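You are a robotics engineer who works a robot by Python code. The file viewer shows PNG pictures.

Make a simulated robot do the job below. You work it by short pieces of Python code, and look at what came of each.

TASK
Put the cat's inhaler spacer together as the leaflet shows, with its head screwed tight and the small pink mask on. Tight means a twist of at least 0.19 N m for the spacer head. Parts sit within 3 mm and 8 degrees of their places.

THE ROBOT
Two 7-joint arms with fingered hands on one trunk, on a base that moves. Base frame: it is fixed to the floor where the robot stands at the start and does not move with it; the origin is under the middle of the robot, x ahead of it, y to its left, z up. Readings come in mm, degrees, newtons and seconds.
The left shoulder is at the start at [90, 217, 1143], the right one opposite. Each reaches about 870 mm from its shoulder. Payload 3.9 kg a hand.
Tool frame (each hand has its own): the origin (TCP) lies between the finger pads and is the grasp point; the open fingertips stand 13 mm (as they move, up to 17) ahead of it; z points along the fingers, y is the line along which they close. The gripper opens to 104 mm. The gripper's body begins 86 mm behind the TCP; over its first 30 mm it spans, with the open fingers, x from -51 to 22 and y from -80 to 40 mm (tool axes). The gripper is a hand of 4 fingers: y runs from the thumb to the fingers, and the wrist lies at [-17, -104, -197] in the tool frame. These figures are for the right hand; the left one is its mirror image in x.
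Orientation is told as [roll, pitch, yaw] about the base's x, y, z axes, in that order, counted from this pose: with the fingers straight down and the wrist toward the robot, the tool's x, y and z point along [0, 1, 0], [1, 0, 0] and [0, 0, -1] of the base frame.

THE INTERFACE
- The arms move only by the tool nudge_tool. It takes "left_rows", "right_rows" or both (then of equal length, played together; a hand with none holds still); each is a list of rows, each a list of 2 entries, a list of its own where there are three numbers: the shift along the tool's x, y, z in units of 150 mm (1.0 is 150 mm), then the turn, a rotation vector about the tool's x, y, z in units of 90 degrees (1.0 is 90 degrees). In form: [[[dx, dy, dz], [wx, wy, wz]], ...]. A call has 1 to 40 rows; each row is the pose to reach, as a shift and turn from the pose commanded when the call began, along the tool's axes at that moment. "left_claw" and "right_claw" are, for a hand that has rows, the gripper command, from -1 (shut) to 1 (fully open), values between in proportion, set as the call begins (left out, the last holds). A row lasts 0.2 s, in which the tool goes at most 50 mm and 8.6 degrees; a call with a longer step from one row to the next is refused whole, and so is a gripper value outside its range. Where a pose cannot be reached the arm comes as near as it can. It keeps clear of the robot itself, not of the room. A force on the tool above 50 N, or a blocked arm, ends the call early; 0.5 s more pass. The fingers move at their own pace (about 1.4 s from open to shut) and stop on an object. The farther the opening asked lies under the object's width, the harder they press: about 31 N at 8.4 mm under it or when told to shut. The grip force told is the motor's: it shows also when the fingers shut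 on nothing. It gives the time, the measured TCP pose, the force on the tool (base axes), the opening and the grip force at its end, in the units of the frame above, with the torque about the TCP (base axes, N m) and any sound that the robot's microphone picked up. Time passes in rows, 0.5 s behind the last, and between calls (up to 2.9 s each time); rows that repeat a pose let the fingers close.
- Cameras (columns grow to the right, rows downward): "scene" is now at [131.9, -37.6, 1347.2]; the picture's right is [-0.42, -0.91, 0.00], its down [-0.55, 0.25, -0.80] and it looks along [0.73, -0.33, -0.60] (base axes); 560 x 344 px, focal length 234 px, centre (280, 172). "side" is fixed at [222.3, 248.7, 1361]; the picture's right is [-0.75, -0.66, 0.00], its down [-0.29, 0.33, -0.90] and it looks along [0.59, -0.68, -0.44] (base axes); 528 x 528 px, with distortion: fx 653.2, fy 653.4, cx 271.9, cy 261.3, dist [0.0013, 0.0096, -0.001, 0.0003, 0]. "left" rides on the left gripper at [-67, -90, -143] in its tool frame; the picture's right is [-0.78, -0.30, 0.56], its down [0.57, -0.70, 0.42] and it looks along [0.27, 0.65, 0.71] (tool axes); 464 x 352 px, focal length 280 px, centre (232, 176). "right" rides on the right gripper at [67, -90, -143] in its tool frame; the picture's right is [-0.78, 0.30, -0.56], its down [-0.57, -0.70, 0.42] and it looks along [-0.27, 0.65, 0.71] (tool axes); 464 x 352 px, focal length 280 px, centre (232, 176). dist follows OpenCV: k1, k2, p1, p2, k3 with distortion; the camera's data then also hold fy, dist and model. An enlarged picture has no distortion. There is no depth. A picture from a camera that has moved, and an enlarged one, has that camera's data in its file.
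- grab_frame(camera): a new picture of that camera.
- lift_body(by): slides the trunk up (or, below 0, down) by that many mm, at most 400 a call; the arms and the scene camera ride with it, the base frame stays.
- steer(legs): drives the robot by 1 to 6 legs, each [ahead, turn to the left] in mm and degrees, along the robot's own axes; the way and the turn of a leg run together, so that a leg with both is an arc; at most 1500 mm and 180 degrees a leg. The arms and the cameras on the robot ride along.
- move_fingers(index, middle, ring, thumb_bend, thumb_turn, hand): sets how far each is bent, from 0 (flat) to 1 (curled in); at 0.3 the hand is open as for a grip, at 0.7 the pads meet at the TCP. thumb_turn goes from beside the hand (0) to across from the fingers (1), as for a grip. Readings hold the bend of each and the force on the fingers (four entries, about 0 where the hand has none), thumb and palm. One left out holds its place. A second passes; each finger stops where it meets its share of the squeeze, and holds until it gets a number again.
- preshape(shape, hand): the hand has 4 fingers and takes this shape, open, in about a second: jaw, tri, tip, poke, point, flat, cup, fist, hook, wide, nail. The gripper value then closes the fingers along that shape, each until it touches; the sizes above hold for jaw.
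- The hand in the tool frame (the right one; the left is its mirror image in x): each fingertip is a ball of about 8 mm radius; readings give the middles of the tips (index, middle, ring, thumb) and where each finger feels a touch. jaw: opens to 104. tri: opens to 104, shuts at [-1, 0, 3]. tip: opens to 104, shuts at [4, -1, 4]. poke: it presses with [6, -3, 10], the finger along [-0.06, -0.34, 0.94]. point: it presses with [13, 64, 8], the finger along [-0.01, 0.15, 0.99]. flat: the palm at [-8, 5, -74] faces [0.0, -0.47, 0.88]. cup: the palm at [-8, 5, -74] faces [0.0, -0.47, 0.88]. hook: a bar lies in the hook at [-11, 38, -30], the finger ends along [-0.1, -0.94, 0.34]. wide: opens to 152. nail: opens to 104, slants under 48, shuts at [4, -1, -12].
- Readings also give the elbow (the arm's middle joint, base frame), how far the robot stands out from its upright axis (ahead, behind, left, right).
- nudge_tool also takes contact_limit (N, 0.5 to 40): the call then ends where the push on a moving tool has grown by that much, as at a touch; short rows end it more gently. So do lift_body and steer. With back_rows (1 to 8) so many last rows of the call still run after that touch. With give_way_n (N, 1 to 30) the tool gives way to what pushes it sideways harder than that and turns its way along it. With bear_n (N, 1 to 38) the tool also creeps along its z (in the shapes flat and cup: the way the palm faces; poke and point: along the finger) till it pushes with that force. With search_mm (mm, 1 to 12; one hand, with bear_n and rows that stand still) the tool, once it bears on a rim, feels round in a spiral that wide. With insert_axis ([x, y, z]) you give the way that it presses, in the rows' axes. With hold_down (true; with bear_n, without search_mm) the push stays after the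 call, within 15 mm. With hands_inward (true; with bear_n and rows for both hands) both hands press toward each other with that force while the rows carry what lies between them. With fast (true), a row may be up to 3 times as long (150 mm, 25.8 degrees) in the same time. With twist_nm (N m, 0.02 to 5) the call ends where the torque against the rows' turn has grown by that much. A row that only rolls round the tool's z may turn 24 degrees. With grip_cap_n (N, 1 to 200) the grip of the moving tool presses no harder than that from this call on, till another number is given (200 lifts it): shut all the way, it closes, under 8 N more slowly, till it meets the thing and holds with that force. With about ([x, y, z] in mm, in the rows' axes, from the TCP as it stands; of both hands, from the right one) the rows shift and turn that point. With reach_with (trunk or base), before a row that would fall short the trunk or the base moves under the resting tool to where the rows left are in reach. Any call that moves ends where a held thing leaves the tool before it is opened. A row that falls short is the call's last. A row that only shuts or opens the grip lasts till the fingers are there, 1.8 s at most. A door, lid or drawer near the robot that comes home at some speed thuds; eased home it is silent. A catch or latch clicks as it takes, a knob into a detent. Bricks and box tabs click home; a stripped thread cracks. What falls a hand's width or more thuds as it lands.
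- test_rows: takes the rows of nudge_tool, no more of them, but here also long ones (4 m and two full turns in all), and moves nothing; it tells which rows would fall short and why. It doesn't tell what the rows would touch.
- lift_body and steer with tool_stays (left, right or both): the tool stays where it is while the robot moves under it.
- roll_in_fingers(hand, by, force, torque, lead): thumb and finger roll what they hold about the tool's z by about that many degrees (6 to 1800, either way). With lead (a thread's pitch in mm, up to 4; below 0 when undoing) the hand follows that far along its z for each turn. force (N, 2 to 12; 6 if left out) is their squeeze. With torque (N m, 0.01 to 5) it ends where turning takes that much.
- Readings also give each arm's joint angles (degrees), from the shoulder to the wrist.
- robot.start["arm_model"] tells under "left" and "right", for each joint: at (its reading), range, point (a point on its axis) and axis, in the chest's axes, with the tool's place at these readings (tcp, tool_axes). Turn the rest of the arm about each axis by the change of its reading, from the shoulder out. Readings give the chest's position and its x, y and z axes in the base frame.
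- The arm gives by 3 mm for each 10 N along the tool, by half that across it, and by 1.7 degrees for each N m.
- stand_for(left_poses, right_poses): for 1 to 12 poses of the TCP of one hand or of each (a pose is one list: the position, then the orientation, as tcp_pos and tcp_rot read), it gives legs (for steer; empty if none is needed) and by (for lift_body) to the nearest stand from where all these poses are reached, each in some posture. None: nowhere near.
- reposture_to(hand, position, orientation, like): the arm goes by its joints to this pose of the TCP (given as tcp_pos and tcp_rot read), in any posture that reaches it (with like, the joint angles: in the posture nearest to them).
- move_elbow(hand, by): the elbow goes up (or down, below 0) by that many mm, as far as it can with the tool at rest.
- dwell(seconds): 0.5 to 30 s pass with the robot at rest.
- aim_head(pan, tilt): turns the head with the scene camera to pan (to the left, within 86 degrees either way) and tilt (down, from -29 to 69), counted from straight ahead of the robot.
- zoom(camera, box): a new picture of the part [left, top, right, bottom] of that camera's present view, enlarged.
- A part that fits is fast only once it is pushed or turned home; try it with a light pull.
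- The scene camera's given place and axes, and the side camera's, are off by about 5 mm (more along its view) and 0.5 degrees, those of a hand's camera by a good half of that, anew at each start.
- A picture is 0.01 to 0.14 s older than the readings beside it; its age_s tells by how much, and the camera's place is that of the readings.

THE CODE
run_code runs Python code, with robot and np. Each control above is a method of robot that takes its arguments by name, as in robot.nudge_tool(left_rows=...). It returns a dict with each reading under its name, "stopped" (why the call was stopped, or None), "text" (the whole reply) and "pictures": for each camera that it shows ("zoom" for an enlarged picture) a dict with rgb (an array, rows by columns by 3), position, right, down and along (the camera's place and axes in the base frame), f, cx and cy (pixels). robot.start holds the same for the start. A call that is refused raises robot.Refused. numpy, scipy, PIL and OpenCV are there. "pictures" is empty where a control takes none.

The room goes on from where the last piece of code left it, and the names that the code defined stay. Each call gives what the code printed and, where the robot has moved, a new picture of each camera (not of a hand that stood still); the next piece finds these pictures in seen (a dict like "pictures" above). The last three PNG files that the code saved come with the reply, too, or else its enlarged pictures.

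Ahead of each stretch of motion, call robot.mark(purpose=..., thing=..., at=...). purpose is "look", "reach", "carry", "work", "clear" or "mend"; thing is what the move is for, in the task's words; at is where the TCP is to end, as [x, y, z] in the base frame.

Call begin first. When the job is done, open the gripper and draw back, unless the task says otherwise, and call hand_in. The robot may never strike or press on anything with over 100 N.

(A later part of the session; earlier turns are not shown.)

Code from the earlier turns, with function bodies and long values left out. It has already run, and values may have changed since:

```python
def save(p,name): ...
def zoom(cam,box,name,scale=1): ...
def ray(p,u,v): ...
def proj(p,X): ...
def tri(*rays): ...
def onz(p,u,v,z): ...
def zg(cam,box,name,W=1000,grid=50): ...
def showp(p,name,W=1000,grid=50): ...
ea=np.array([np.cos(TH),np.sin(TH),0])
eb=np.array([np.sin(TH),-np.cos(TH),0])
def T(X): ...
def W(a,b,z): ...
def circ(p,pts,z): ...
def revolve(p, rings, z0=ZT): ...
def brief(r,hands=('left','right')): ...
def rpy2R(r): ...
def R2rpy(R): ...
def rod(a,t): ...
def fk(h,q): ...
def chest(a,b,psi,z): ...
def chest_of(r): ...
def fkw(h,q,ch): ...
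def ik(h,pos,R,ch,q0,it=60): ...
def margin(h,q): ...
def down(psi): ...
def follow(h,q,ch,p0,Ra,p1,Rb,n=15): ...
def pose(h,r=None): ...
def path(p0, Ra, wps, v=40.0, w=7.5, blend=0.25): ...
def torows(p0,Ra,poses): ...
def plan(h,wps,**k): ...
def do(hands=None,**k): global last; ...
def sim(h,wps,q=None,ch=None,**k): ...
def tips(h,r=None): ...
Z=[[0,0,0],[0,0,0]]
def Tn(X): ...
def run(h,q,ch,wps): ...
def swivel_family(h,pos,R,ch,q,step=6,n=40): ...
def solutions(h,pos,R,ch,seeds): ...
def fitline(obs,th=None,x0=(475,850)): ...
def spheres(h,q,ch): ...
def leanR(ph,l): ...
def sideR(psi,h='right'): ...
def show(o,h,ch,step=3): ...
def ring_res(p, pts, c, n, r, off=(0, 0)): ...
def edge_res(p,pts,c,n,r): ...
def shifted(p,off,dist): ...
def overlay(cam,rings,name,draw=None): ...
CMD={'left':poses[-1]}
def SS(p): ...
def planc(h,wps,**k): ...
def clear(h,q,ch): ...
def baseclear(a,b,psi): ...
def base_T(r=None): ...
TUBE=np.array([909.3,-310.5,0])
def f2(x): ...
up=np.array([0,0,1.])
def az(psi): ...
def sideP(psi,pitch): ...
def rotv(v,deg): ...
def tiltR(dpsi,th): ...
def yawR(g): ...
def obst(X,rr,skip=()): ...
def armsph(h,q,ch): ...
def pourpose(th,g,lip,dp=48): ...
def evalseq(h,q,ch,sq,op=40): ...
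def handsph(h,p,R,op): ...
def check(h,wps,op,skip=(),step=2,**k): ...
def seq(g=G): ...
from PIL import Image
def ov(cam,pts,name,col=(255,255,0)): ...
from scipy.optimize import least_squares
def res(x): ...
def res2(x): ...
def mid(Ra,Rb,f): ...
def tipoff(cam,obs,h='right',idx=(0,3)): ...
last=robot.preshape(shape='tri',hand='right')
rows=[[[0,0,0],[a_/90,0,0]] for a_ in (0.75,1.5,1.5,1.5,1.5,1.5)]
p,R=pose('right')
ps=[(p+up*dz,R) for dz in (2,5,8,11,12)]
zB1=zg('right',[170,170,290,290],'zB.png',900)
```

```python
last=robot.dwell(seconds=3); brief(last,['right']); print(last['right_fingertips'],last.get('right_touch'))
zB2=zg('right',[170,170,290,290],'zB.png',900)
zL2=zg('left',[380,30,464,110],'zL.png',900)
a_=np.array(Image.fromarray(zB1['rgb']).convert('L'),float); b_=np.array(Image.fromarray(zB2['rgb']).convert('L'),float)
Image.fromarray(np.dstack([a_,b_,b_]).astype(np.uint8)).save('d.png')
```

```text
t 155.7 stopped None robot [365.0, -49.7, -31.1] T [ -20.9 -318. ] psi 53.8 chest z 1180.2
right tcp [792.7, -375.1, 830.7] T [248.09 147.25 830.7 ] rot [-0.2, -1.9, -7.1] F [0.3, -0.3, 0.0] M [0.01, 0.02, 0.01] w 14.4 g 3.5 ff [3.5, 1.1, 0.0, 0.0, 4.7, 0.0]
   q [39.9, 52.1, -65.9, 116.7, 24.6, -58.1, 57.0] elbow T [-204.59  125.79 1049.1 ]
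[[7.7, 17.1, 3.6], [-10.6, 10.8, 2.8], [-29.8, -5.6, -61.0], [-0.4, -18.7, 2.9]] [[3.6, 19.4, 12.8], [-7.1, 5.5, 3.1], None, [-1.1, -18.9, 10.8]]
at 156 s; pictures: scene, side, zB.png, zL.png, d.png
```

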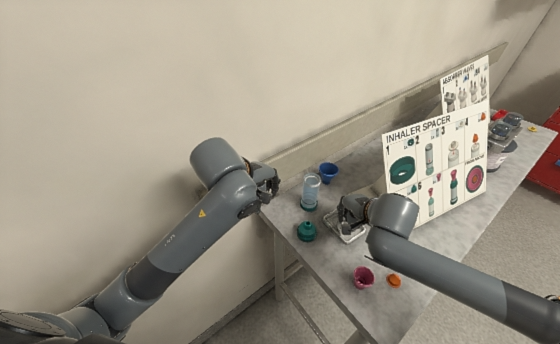

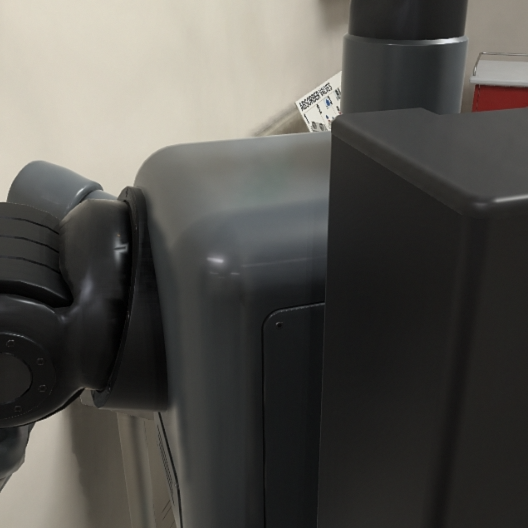

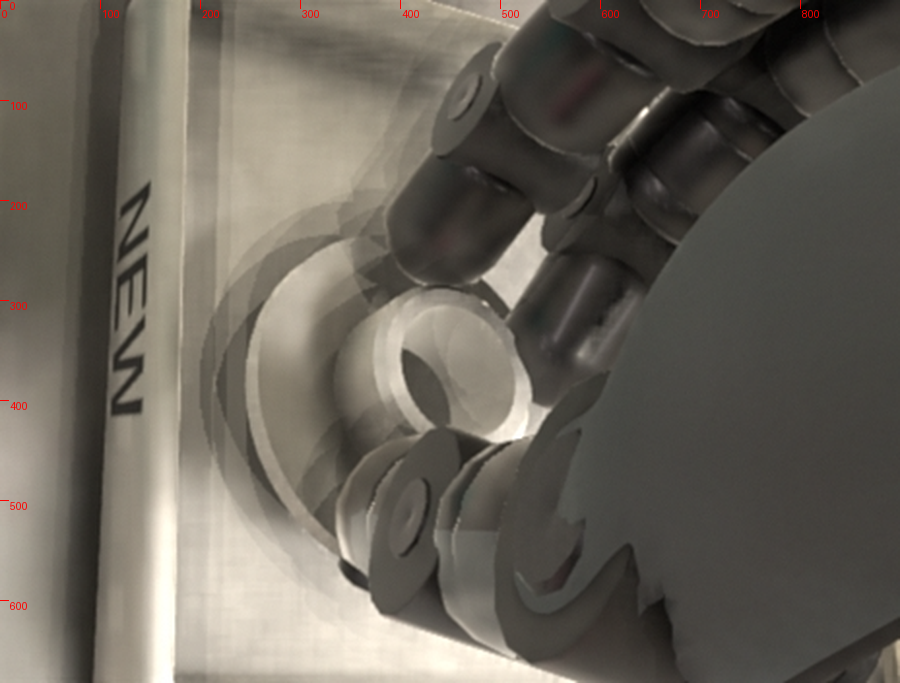

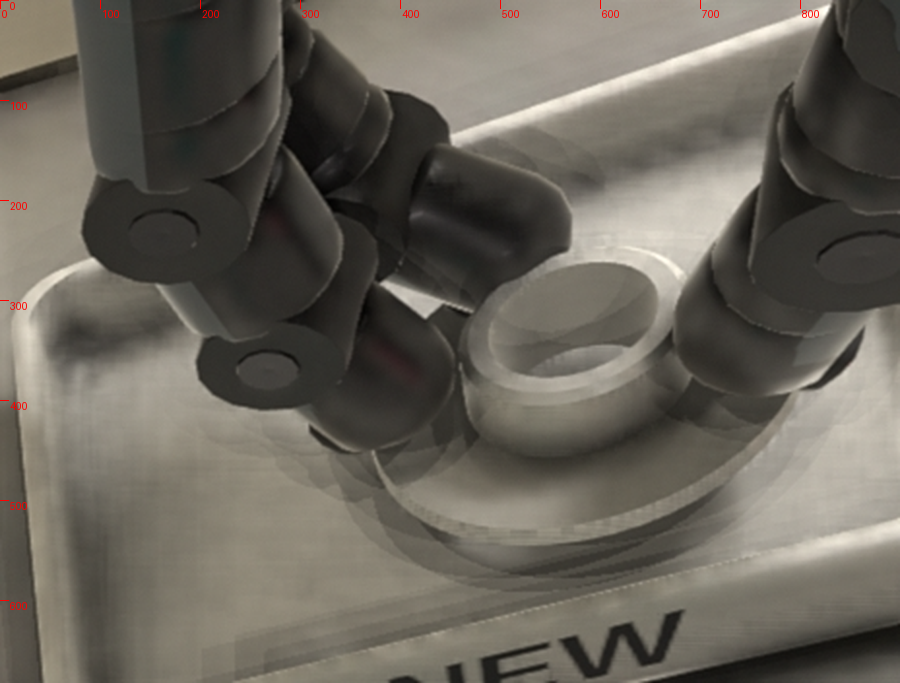

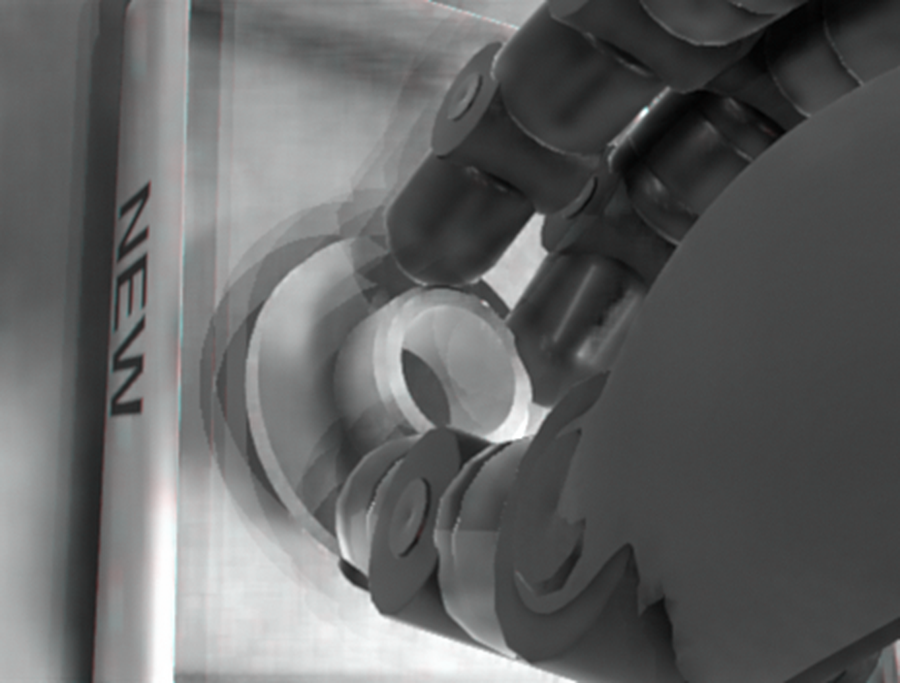

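```python
p0,Ra=CMD['right']
pT=np.r_[TUBE[0],TUBE[1],0]+Ra@np.array([0,2.,0]); pT[2]=944
wps=[(W(256,146,905),Ra),(W(290,142,950),Ra),(pT+up*6-ea*25,Ra),(pT,Ra)]
check('right',wps,18,v=22,w=5,blend=0.25,step=2)
rows,end=planc('right',wps,v=22,w=5,blend=0.25)
do(right_rows=rows); CMD['right']=end
print(last['right_fingertips'],last.get('right_touch'))
zB=zg('right',[160,170,290,300],'zB.png',900)
zL=zg('left',[215,0,335,120],'zL.png',900)
zS=zg('scene',[295,160,330,195],'zS.png',800)
```

```text
[249. 148. 836.] m 27 e 0.0 {'table': 23, 'tray': 9} arm {}
[252. 147. 872.] m 24 e 0.0 {'tray': 44} arm {}
[262. 145. 910.] m 22 e 0.0 {} arm {}
[286. 142. 941.] m 24 e 0.0 {'tube': 37} arm {}
[322. 138. 950.] m 30 e 0.0 {'tube': 20} arm {}
[362. 134. 948.] m 38 e 0.0 {'tube': 15} arm {}
[382. 134. 944.] m 43 e 0.0 {'tube': 10} arm {}
[382. 134. 944.] m 43 e 0.0 {'tube': 10} arm {}
t 158.8 stopped None robot [365.0, -49.7, -31.1] T [ -20.9 -318. ] psi 53.8 chest z 1180.2
right tcp [911.1, -311.3, 943.4] T [381.94 134.08 943.4 ] rot [-0.2, -1.8, -7.1] F [1.1, 0.3, 0.1] M [0.0, -0.02, 0.02] w 11.5 g 6.0 ff [3.4, 1.3, 0.1, 0.0, 4.2, 0.0]
   q [61.7, 33.4, -63.4, 100.9, 38.7, -70.3, 54.9] elbow T [ -69.77  138.29 1088.2 ]
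  >> right joints allow a turn about the tool's z of: [120.0, -110.0]
[[8.1, 15.1, 3.8], [-10.8, 10.2, 2.4], [-29.2, -5.8, -63.0], [0.2, -16.3, 3.2]] [[6.7, 10.5, 4.4], [-7.3, 5.0, 4.6], None, [-0.1, -10.3, 4.5]]
at 159 s; pictures: scene, right, side, zB.png, zL.png, zS.png
```

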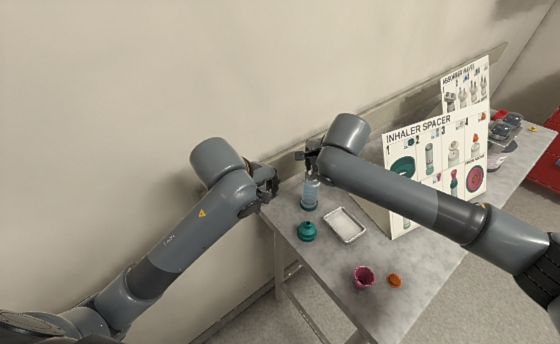

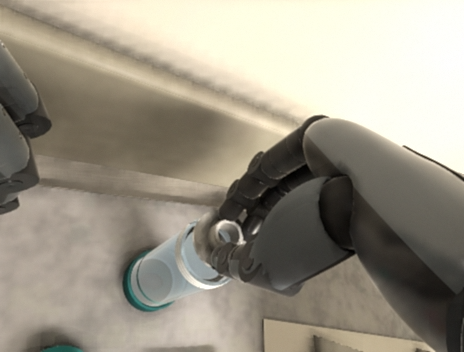

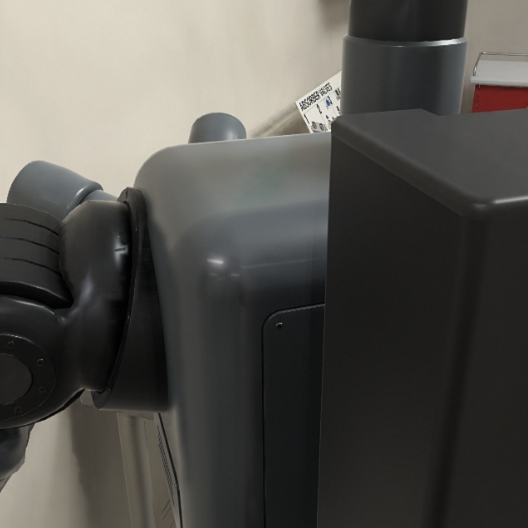

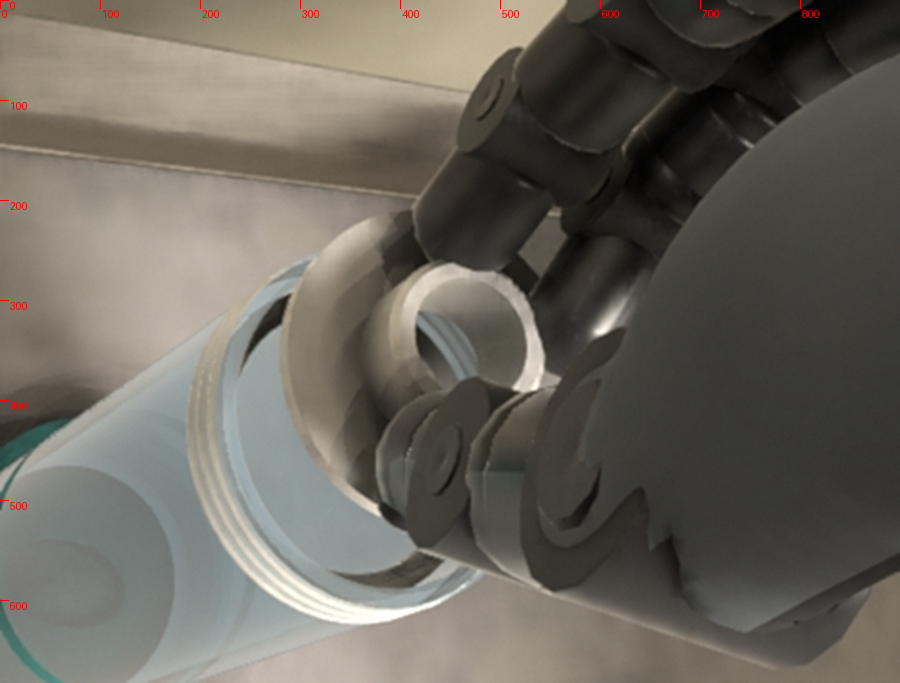

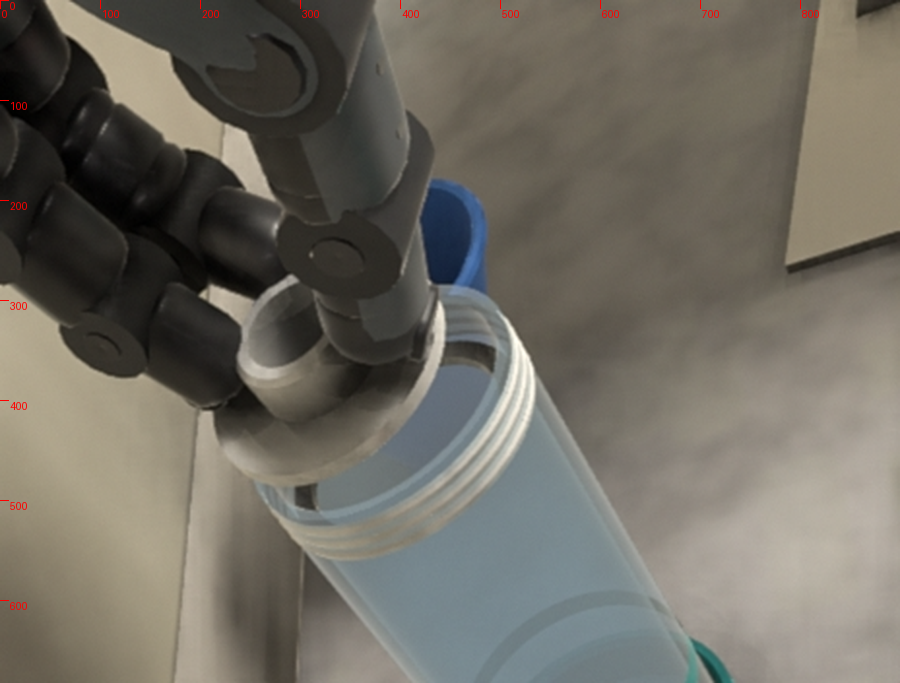

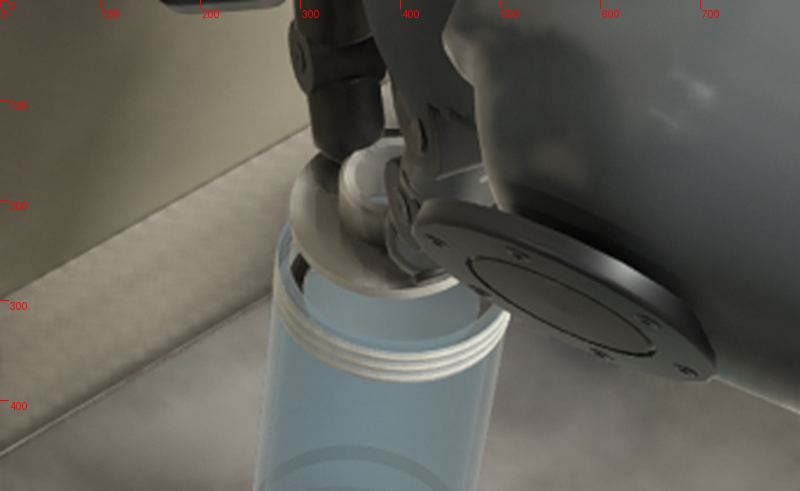

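```python
zB=zg('right',[180,195,250,295],'zB.png',700)
zL=zg('left',[238,30,294,80],'zL.png',1000)
zS=zg('scene',[304,163,321,180],'zS.png',800)
```

```text
at 159 s; pictures: zB.png, zL.png, zS.png
```

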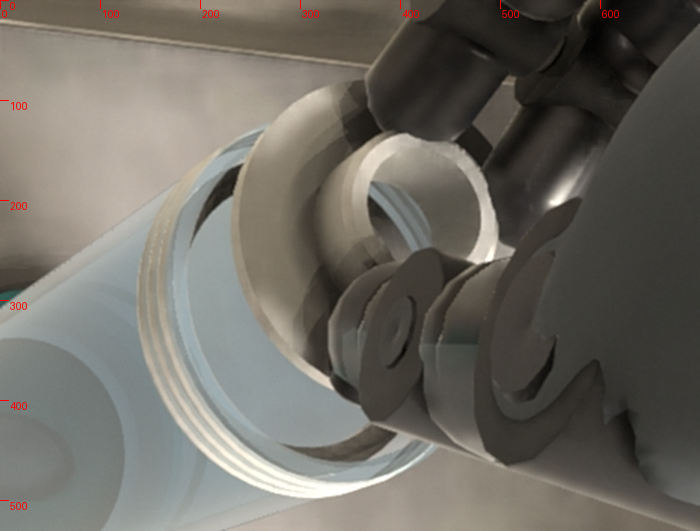

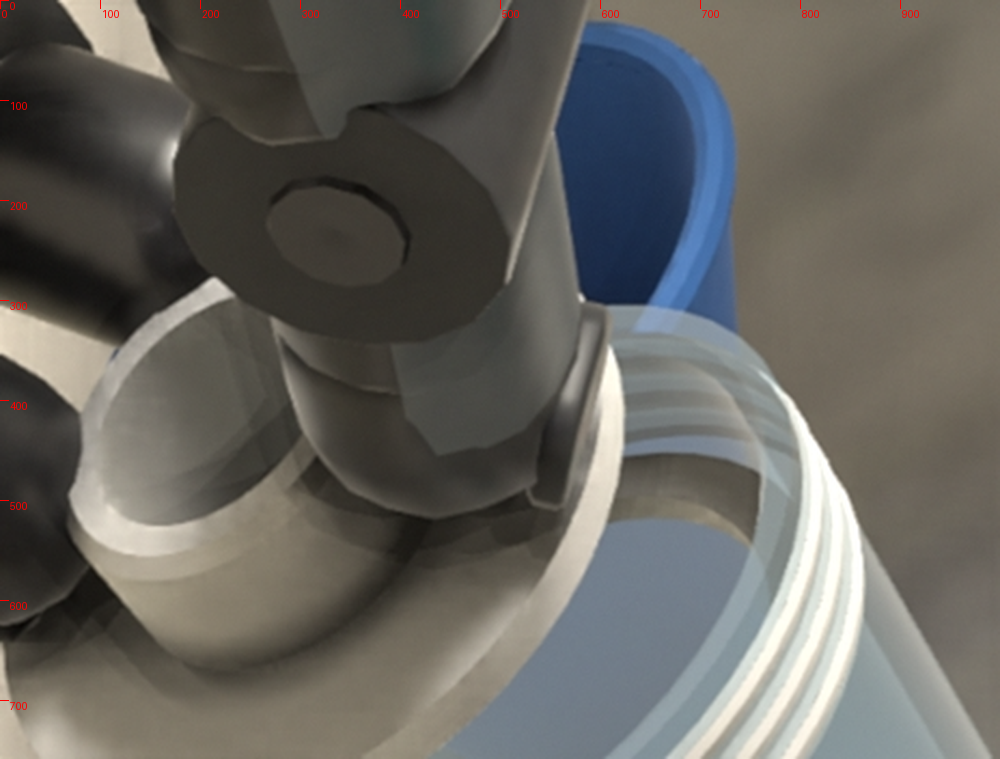

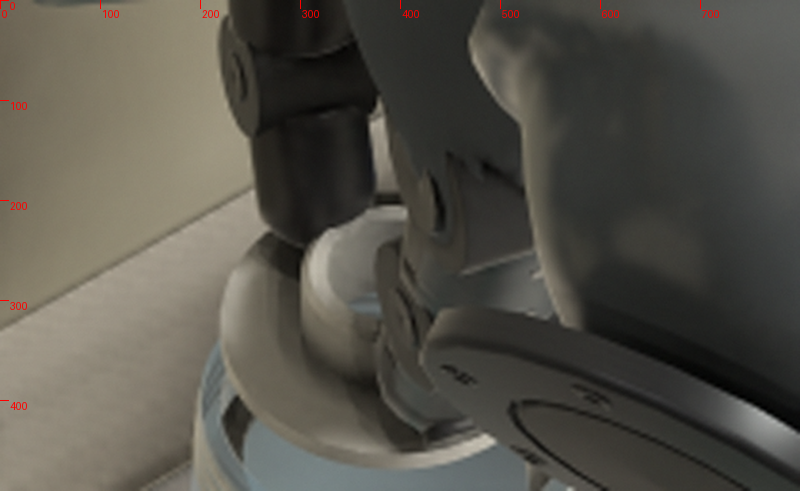

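```python
zB=zg('right',[160,205,280,296],'zB.png',1200)
zL=zg('left',[225,44,301,102],'zL.png',1200)
zS=zg('scene',[298,168,325,185],'zS.png',1000)
```

```text
at 159 s; pictures: zB.png, zL.png, zS.png
```

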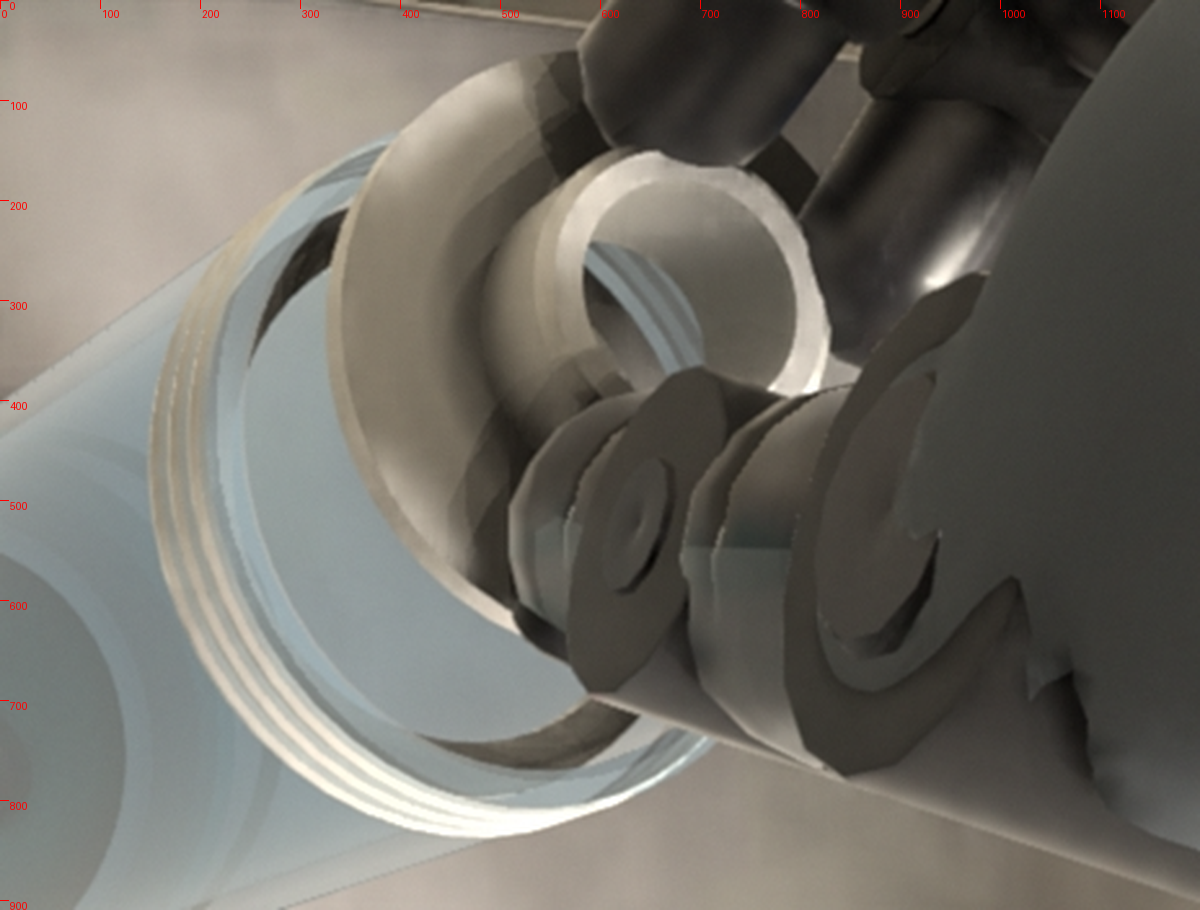

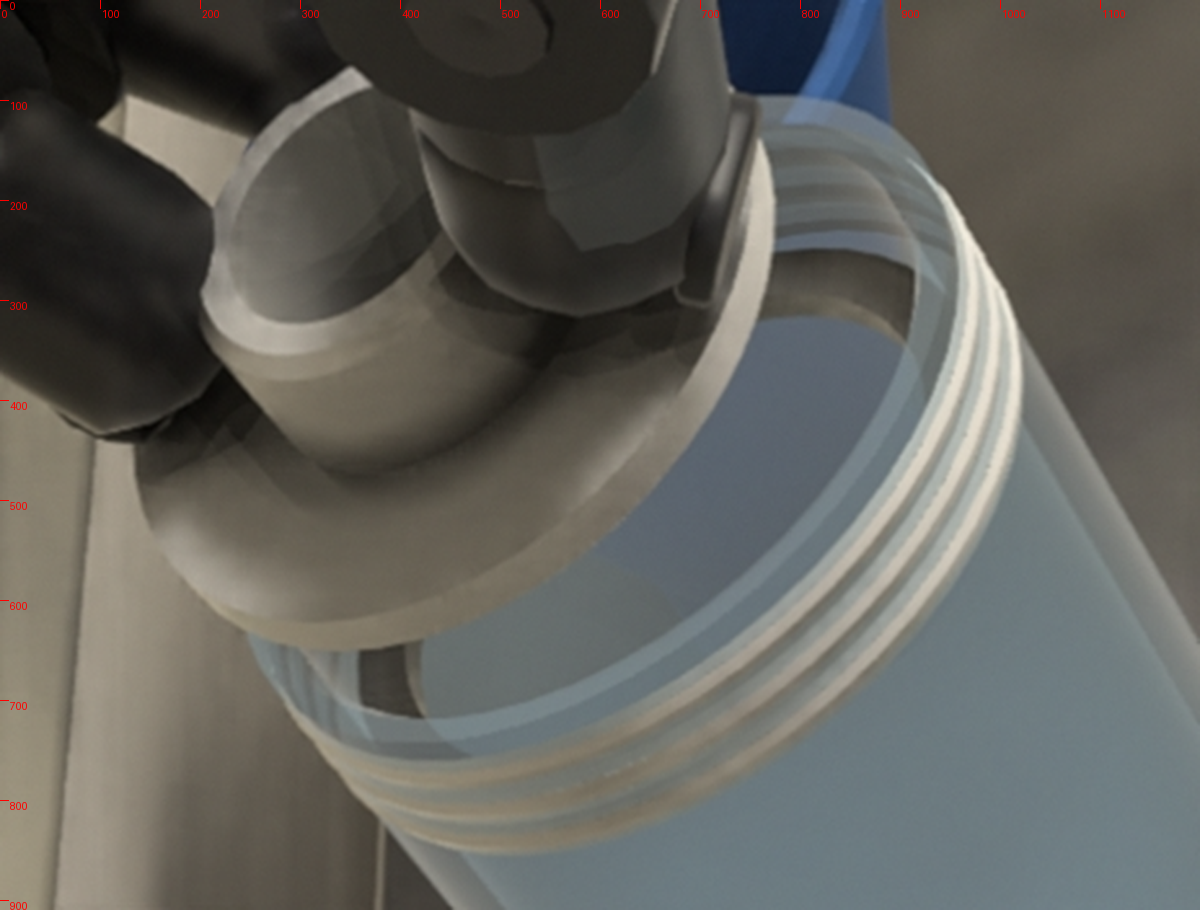

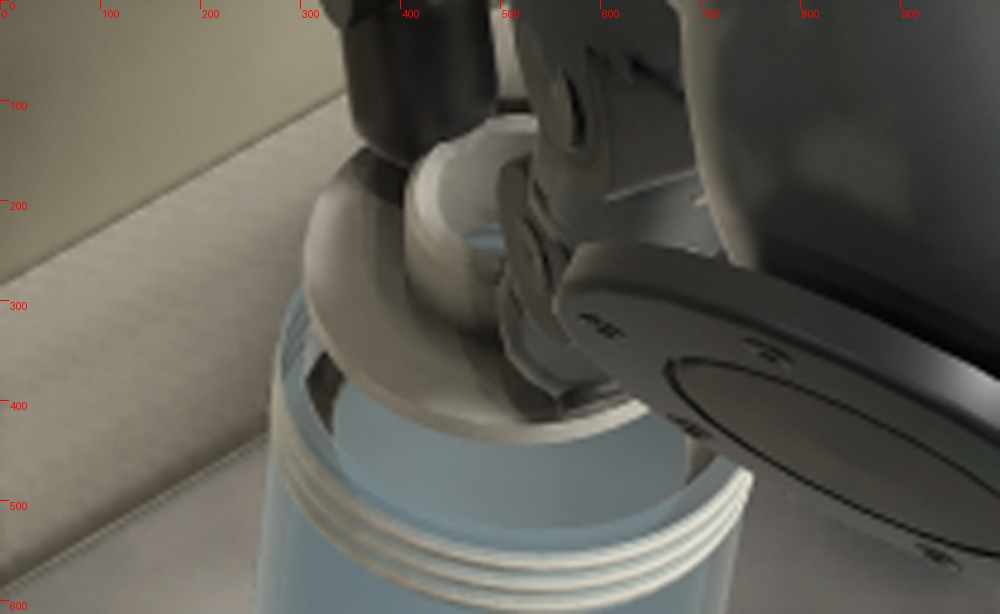

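```python
def nvec(a_,b_): return a_*ea+b_*eb+up*np.sqrt(max(1e-6,1-a_*a_-b_*b_))
def fitrel(cams,tubeP,objP,objrings,x0,rt=21.6,zt=920.5):
    # cams: list of camera dicts; tubeP: list of rim points; objP: list of {ring: pts}; objrings: {ring:(h,r)}
    nc=len(cams)
    def res(x):
        ct=x[:3]; cs=ct+x[3]*ea+x[4]*eb+x[5]*up; n=nvec(x[6],x[7]); r=[]
        for i,c in enumerate(cams):
            off=x[9+2*i:11+2*i]; c=shifted(c,off,0)
            if tubeP[i]: r+=ring_res(c,tubeP[i],ct,up,x[8])
            for k,pts in objP[i].items(): r+=ring_res(c,pts,cs+n*objrings[k][0],n,objrings[k][1])
        return np.r_[r,(x[9:11]-[-2,-2])*1.0,x[11:]*0.02,(x[2]-zt)*0.1,(x[8]-rt)*0.5]
    X0=np.r_[TUBE[0],TUBE[1],zt,x0,0.001,0.001,rt,[-2,-2],np.full(2*nc-2,0.1)]
    s=least_squares(res,X0,diff_step=None,x_scale=np.r_[1,1,1,1,1,1,.02,.02,1,np.ones(2*nc)],jac='3-point')
    x=s.x; J=s.jac; cov=np.linalg.pinv(J.T@J)*np.mean(s.fun**2)
    print('tube',T(x[:3]).round(1),'r',x[8].round(2),'rel a,b,z',x[3:6].round(2),'+-',np.sqrt(np.diag(cov))[3:6].round(2),'lean a,b deg',np.degrees(x[6:8]).round(1),'offs',x[9:].round(1),'rms',np.sqrt(np.mean(s.fun**2)).round(2),'max',np.abs(s.fun).max().round(2))
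    return x
SR={'bot':(0,21.05),'top':(2.7,21.05),'hole':(12.8,7.9)}
tB=[(250,360),(244,420),(256,520),(295,610),(350,680),(420,735),(480,760),(540,769)]
tL=[(917,280),(905,350),(860,445),(780,545),(680,625),(560,690),(430,719),(365,710),(870,165),(910,225)]
tS=[(305,385),(335,460),(420,510),(530,530),(620,518),(690,480)]
oB_={'bot':[(326,330),(340,420),(375,500),(430,570),(515,633)],'top':[(343,320),(355,400),(400,500),(470,585),(420,115),(480,72),(560,51),(370,185)],'hole':[(584,280),(595,220),(640,183),(690,180),(760,220),(793,290),(790,360)]}
oL_={'bot':[(776,220),(760,310),(705,420),(620,525),(510,602),(400,642),(310,651),(245,632)],'top':[(135,460),(150,530),(200,595),(300,621),(430,597),(560,520),(660,420),(725,300),(755,190)],'hole':[(228,250),(245,190),(295,125),(360,85),(240,300),(295,323),(370,298),(435,235)]}
oS_={'bot':[(330,355),(400,415),(470,438),(530,443),(600,432),(648,412)],'top':[(303,255),(320,195),(368,148)]}
x=fitrel([zB,zL,zS],[tB,tL,tS],[oB_,oL_,oS_],SR,[0,0,9])
x2=fitrel([zB,zL],[tB,tL],[oB_,oL_],SR,[0,0,9])
cs=x[:3]+x[3]*ea+x[4]*eb+x[5]*up; n=nvec(x[6],x[7])
overlay(shifted(zB,x[9:11],0),[(x[:3],up,x[8]),(cs,n,21.05),(cs+2.7*n,n,21.05),(cs+12.8*n,n,7.9)],'zB.png')
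overlay(shifted(zL,x[11:13],0),[(x[:3],up,x[8]),(cs,n,21.05),(cs+2.7*n,n,21.05),(cs+12.8*n,n,7.9)],'zL.png')
p,R=pose('right'); print(R.T@(cs-p))
```

```text
tube [378.7 133.1 917.1] r 21.97 rel a,b,z [4.63 3.01 7.76] +- [0.22 0.33 0.34] lean a,b deg [-0.7 -9.2] offs [-1.9 -2.  -2.   2.6 -0.8  1.5] rms 0.28 max 0.9
tube [378.9 133.8 916.4] r 22.12 rel a,b,z [4.64 2.49 8.16] +- [0.22 0.33 0.35] lean a,b deg [-1.3 -9.5] offs [-1.9 -2.  -1.9  2.8] rms 0.26 max 0.63
[-0.98  1.63 18.59]
at 159 s; pictures: zB.png, zL.png
```

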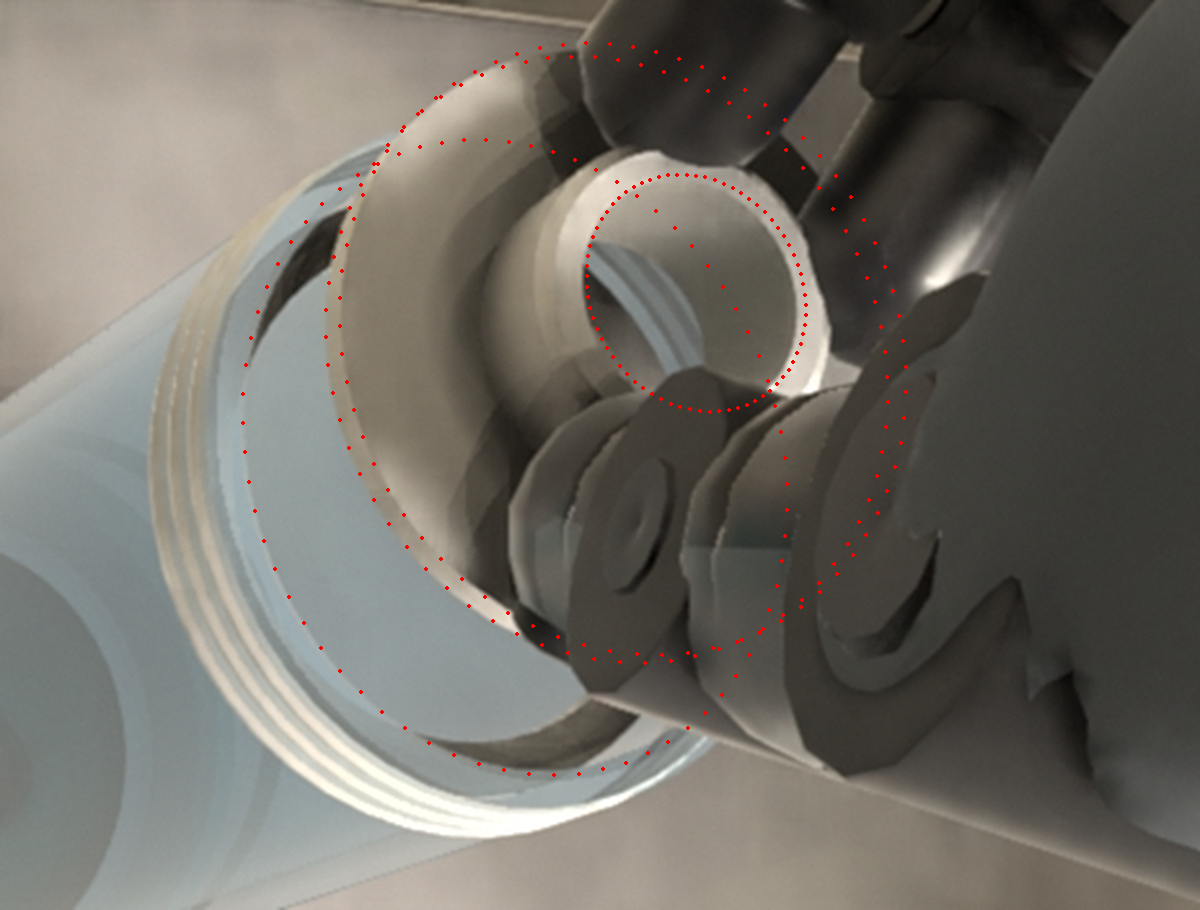

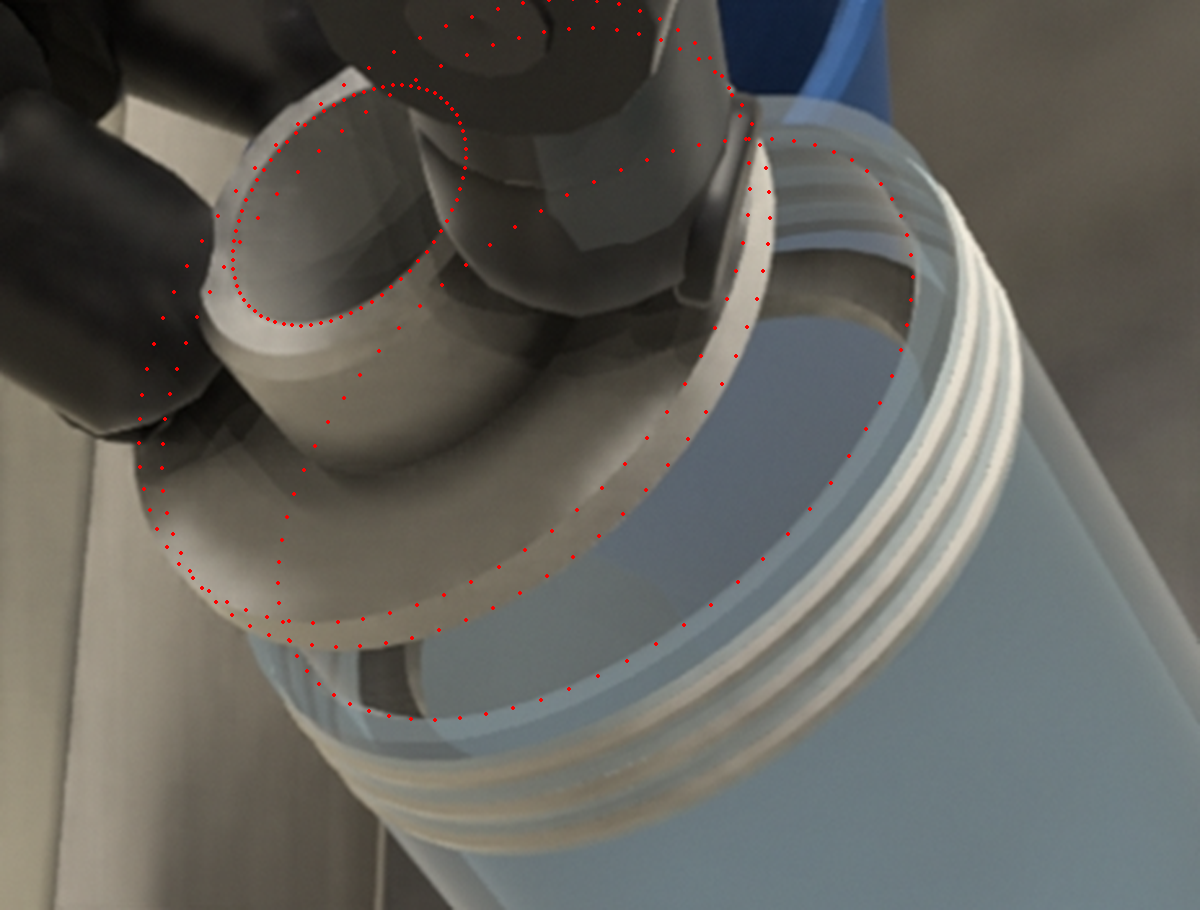

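```python
def fitobj(cams,objP,offs,x0,rings,free=True):
    keys=list(rings)
    def res(x):
        cs=x[:3]; n=nvec(x[3],x[4]); r=[]
        for i,c in enumerate(cams):
            c=shifted(c,offs[i] if i==0 else x[5:7],0)
            for k,pts in objP[i].items():
                h,rr=rings[k]
                if k in('bot','top'): rr=rr+x[7]
                if k=='hole': h=h+x[8]; rr=rr+x[9]
                r+=ring_res(c,pts,cs+n*h,n,rr)
        return np.r_[r,(x[5:7]-offs[1])*0.3,x[7:]*(0.2 if free else 20)]
    s=least_squares(res,np.r_[x0,0.001,0.001,offs[1],0.01,0.01,0.01],x_scale=np.r_[1,1,1,.02,.02,1,1,1,1,1],jac='3-point'); x=s.x
    cov=np.linalg.pinv(s.jac.T@s.jac)*np.mean(s.fun**2)
    print(T(x[:3]).round(1),'lean',np.degrees(x[3:5]).round(1),'+-',np.degrees(np.sqrt(np.diag(cov))[3:5]).round(1),x[5:].round(2),'rms',np.sqrt(np.mean(s.fun**2)).round(2)); return x
y=fitobj([zB,zL],[oB_,oL_],[(-2,-2),(-2,2.6)],cs,SR)
cs2=y[:3]; n2=nvec(y[3],y[4])
rg=[(cs2,n2,21.05+y[7]),(cs2+2.7*n2,n2,21.05+y[7]),(cs2+(12.8+y[8])*n2,n2,7.9+y[9]),(cs2+2.7*n2,n2,11.15)]
overlay(shifted(zB,(-2,-2),0),rg,'zB.png'); overlay(shifted(zL,y[5:7],0),rg,'zL.png')
```

```text
[384.6 138.4 920.8] lean [-1.5 -8.5] +- [0.8 1.1] [-0.92  4.04  0.27  0.56  0.17] rms 0.25
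at 159 s; pictures: zB.png, zL.png
```

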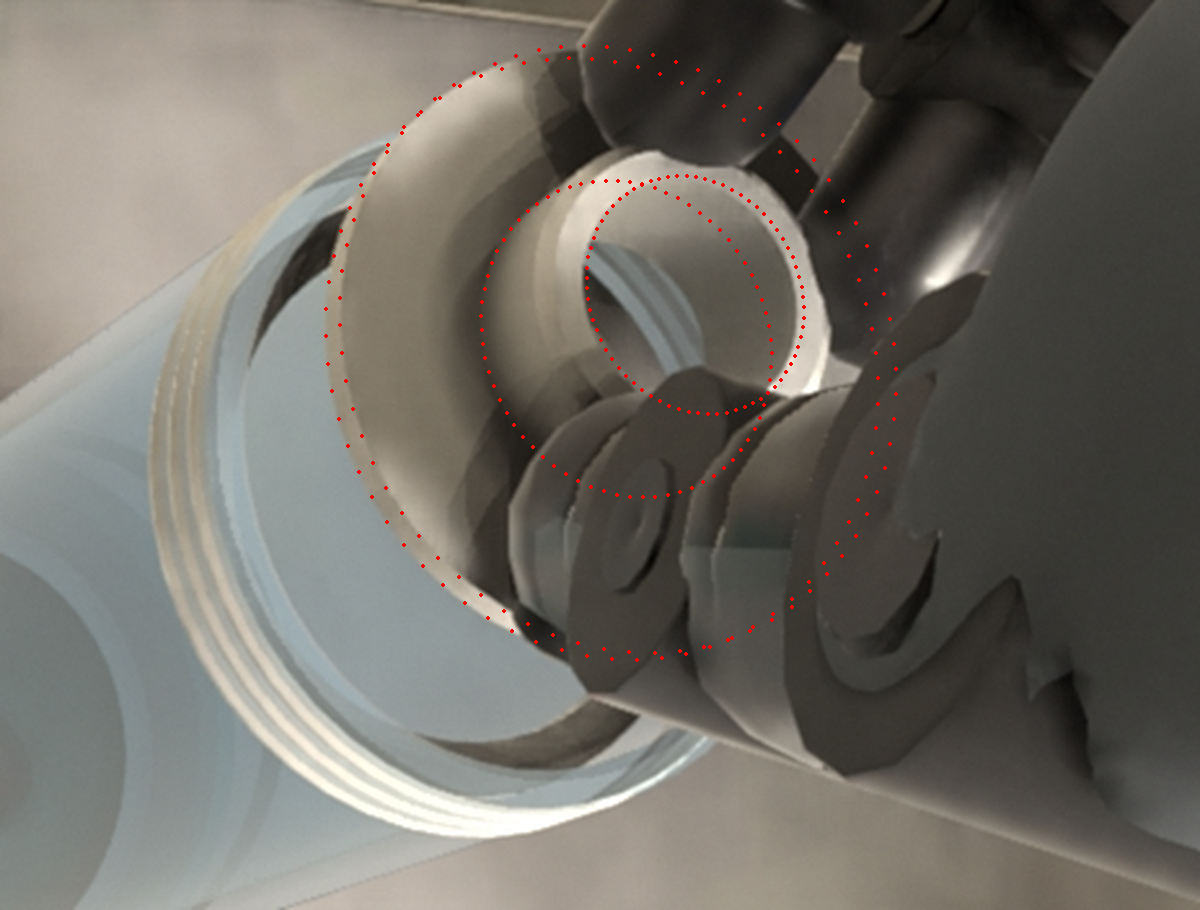

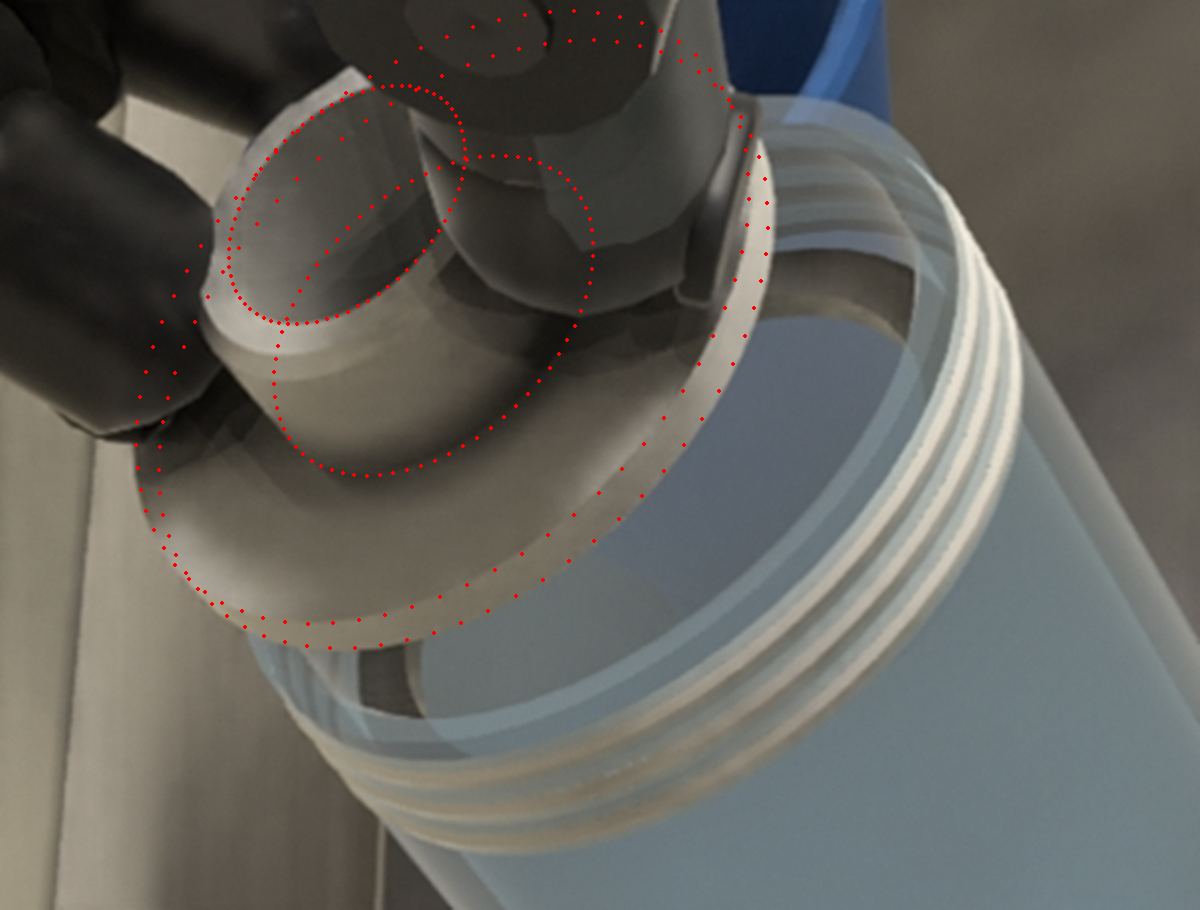

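```python
def sh3(p,o):
    q=dict(p); q['position']=p['position']+o[0]*p['right']+o[1]*p['down']+o[2]*p['along']; return q
def fitrel(cams,tubeP,objP,objrings,x0,rt=21.6,zt=919.5,pri=None,lean=None,base=None):
    nc=len(cams); base=np.r_[TUBE[0],TUBE[1],zt] if base is None else base
    def res(x):
        ct=base; cs=ct+x[0]*ea+x[1]*eb+x[2]*up; n=nvec(x[3],x[4]); r=[]
        for i,c in enumerate(cams):
            c=sh3(c,x[6+3*i:9+3*i])
            if tubeP[i]: r+=ring_res(c,tubeP[i],ct,up,x[5])
            for k,pts in objP[i].items(): r+=ring_res(c,pts,cs+n*objrings[k][0],n,objrings[k][1])
        return np.r_[r,x[6:]*0.03,(x[5]-rt)*0.3,([] if lean is None else (np.degrees(x[3:5])-lean[:2])*lean[2])]
    X0=np.r_[x0,0.001,0.001,rt,np.full(3*nc,0.1)]
    s=least_squares(res,X0,x_scale=np.r_[1,1,1,.02,.02,1,np.ones(3*nc)],jac='3-point')
    x=s.x; J=s.jac; sd=np.sqrt(np.diag(np.linalg.pinv(J.T@J)*np.mean(s.fun**2)))
    print('rel a,b,z',x[:3].round(2),'+-',sd[:3].round(2),'lean a,b deg',np.degrees(x[3:5]).round(1),'+-',np.degrees(sd[3:5]).round(1),'r',x[5].round(2),'offs',x[6:].round(1),'rms',np.sqrt(np.mean(s.fun**2)).round(2),'max',np.abs(s.fun).max().round(2))
    return x,base+x[0]*ea+x[1]*eb+x[2]*up,nvec(x[3],x[4]),[sh3(c,x[6+3*i:9+3*i]) for i,c in enumerate(cams)]
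x,cs,n,cc=fitrel([zB,zL,zS],[tB,tL,tS],[oB_,oL_,oS_],SR,[4,3,8])
_=fitrel([zB,zL],[tB,tL],[oB_,oL_],SR,[4,3,8])
ct=np.r_[TUBE[0],TUBE[1],919.5]
rg=[(ct,up,x[5]),(cs,n,21.05),(cs+2.7*n,n,21.05),(cs+12.8*n,n,7.9)]
overlay(cc[0],rg,'zB.png'); overlay(cc[1],rg,'zL.png')
```

```text
rel a,b,z [5.28 4.32 6.43] +- [0.14 0.22 0.22] lean a,b deg [-0.3 -7.9] +- [0.3 0.4] r 21.45 offs [-0.4 -5.5 -2.9 -4.3 -0.3  6.7 -1.6 -1.2  1.7] rms 0.16 max 0.82
rel a,b,z [5.19 4.   6.61] +- [0.11 0.18 0.18] lean a,b deg [-0.4 -8.1] +- [0.3 0.3] r 21.55 offs [-0.5 -5.5 -2.9 -4.3 -0.   6.1] rms 0.12 max 0.3
at 159 s; pictures: zB.png, zL.png
```

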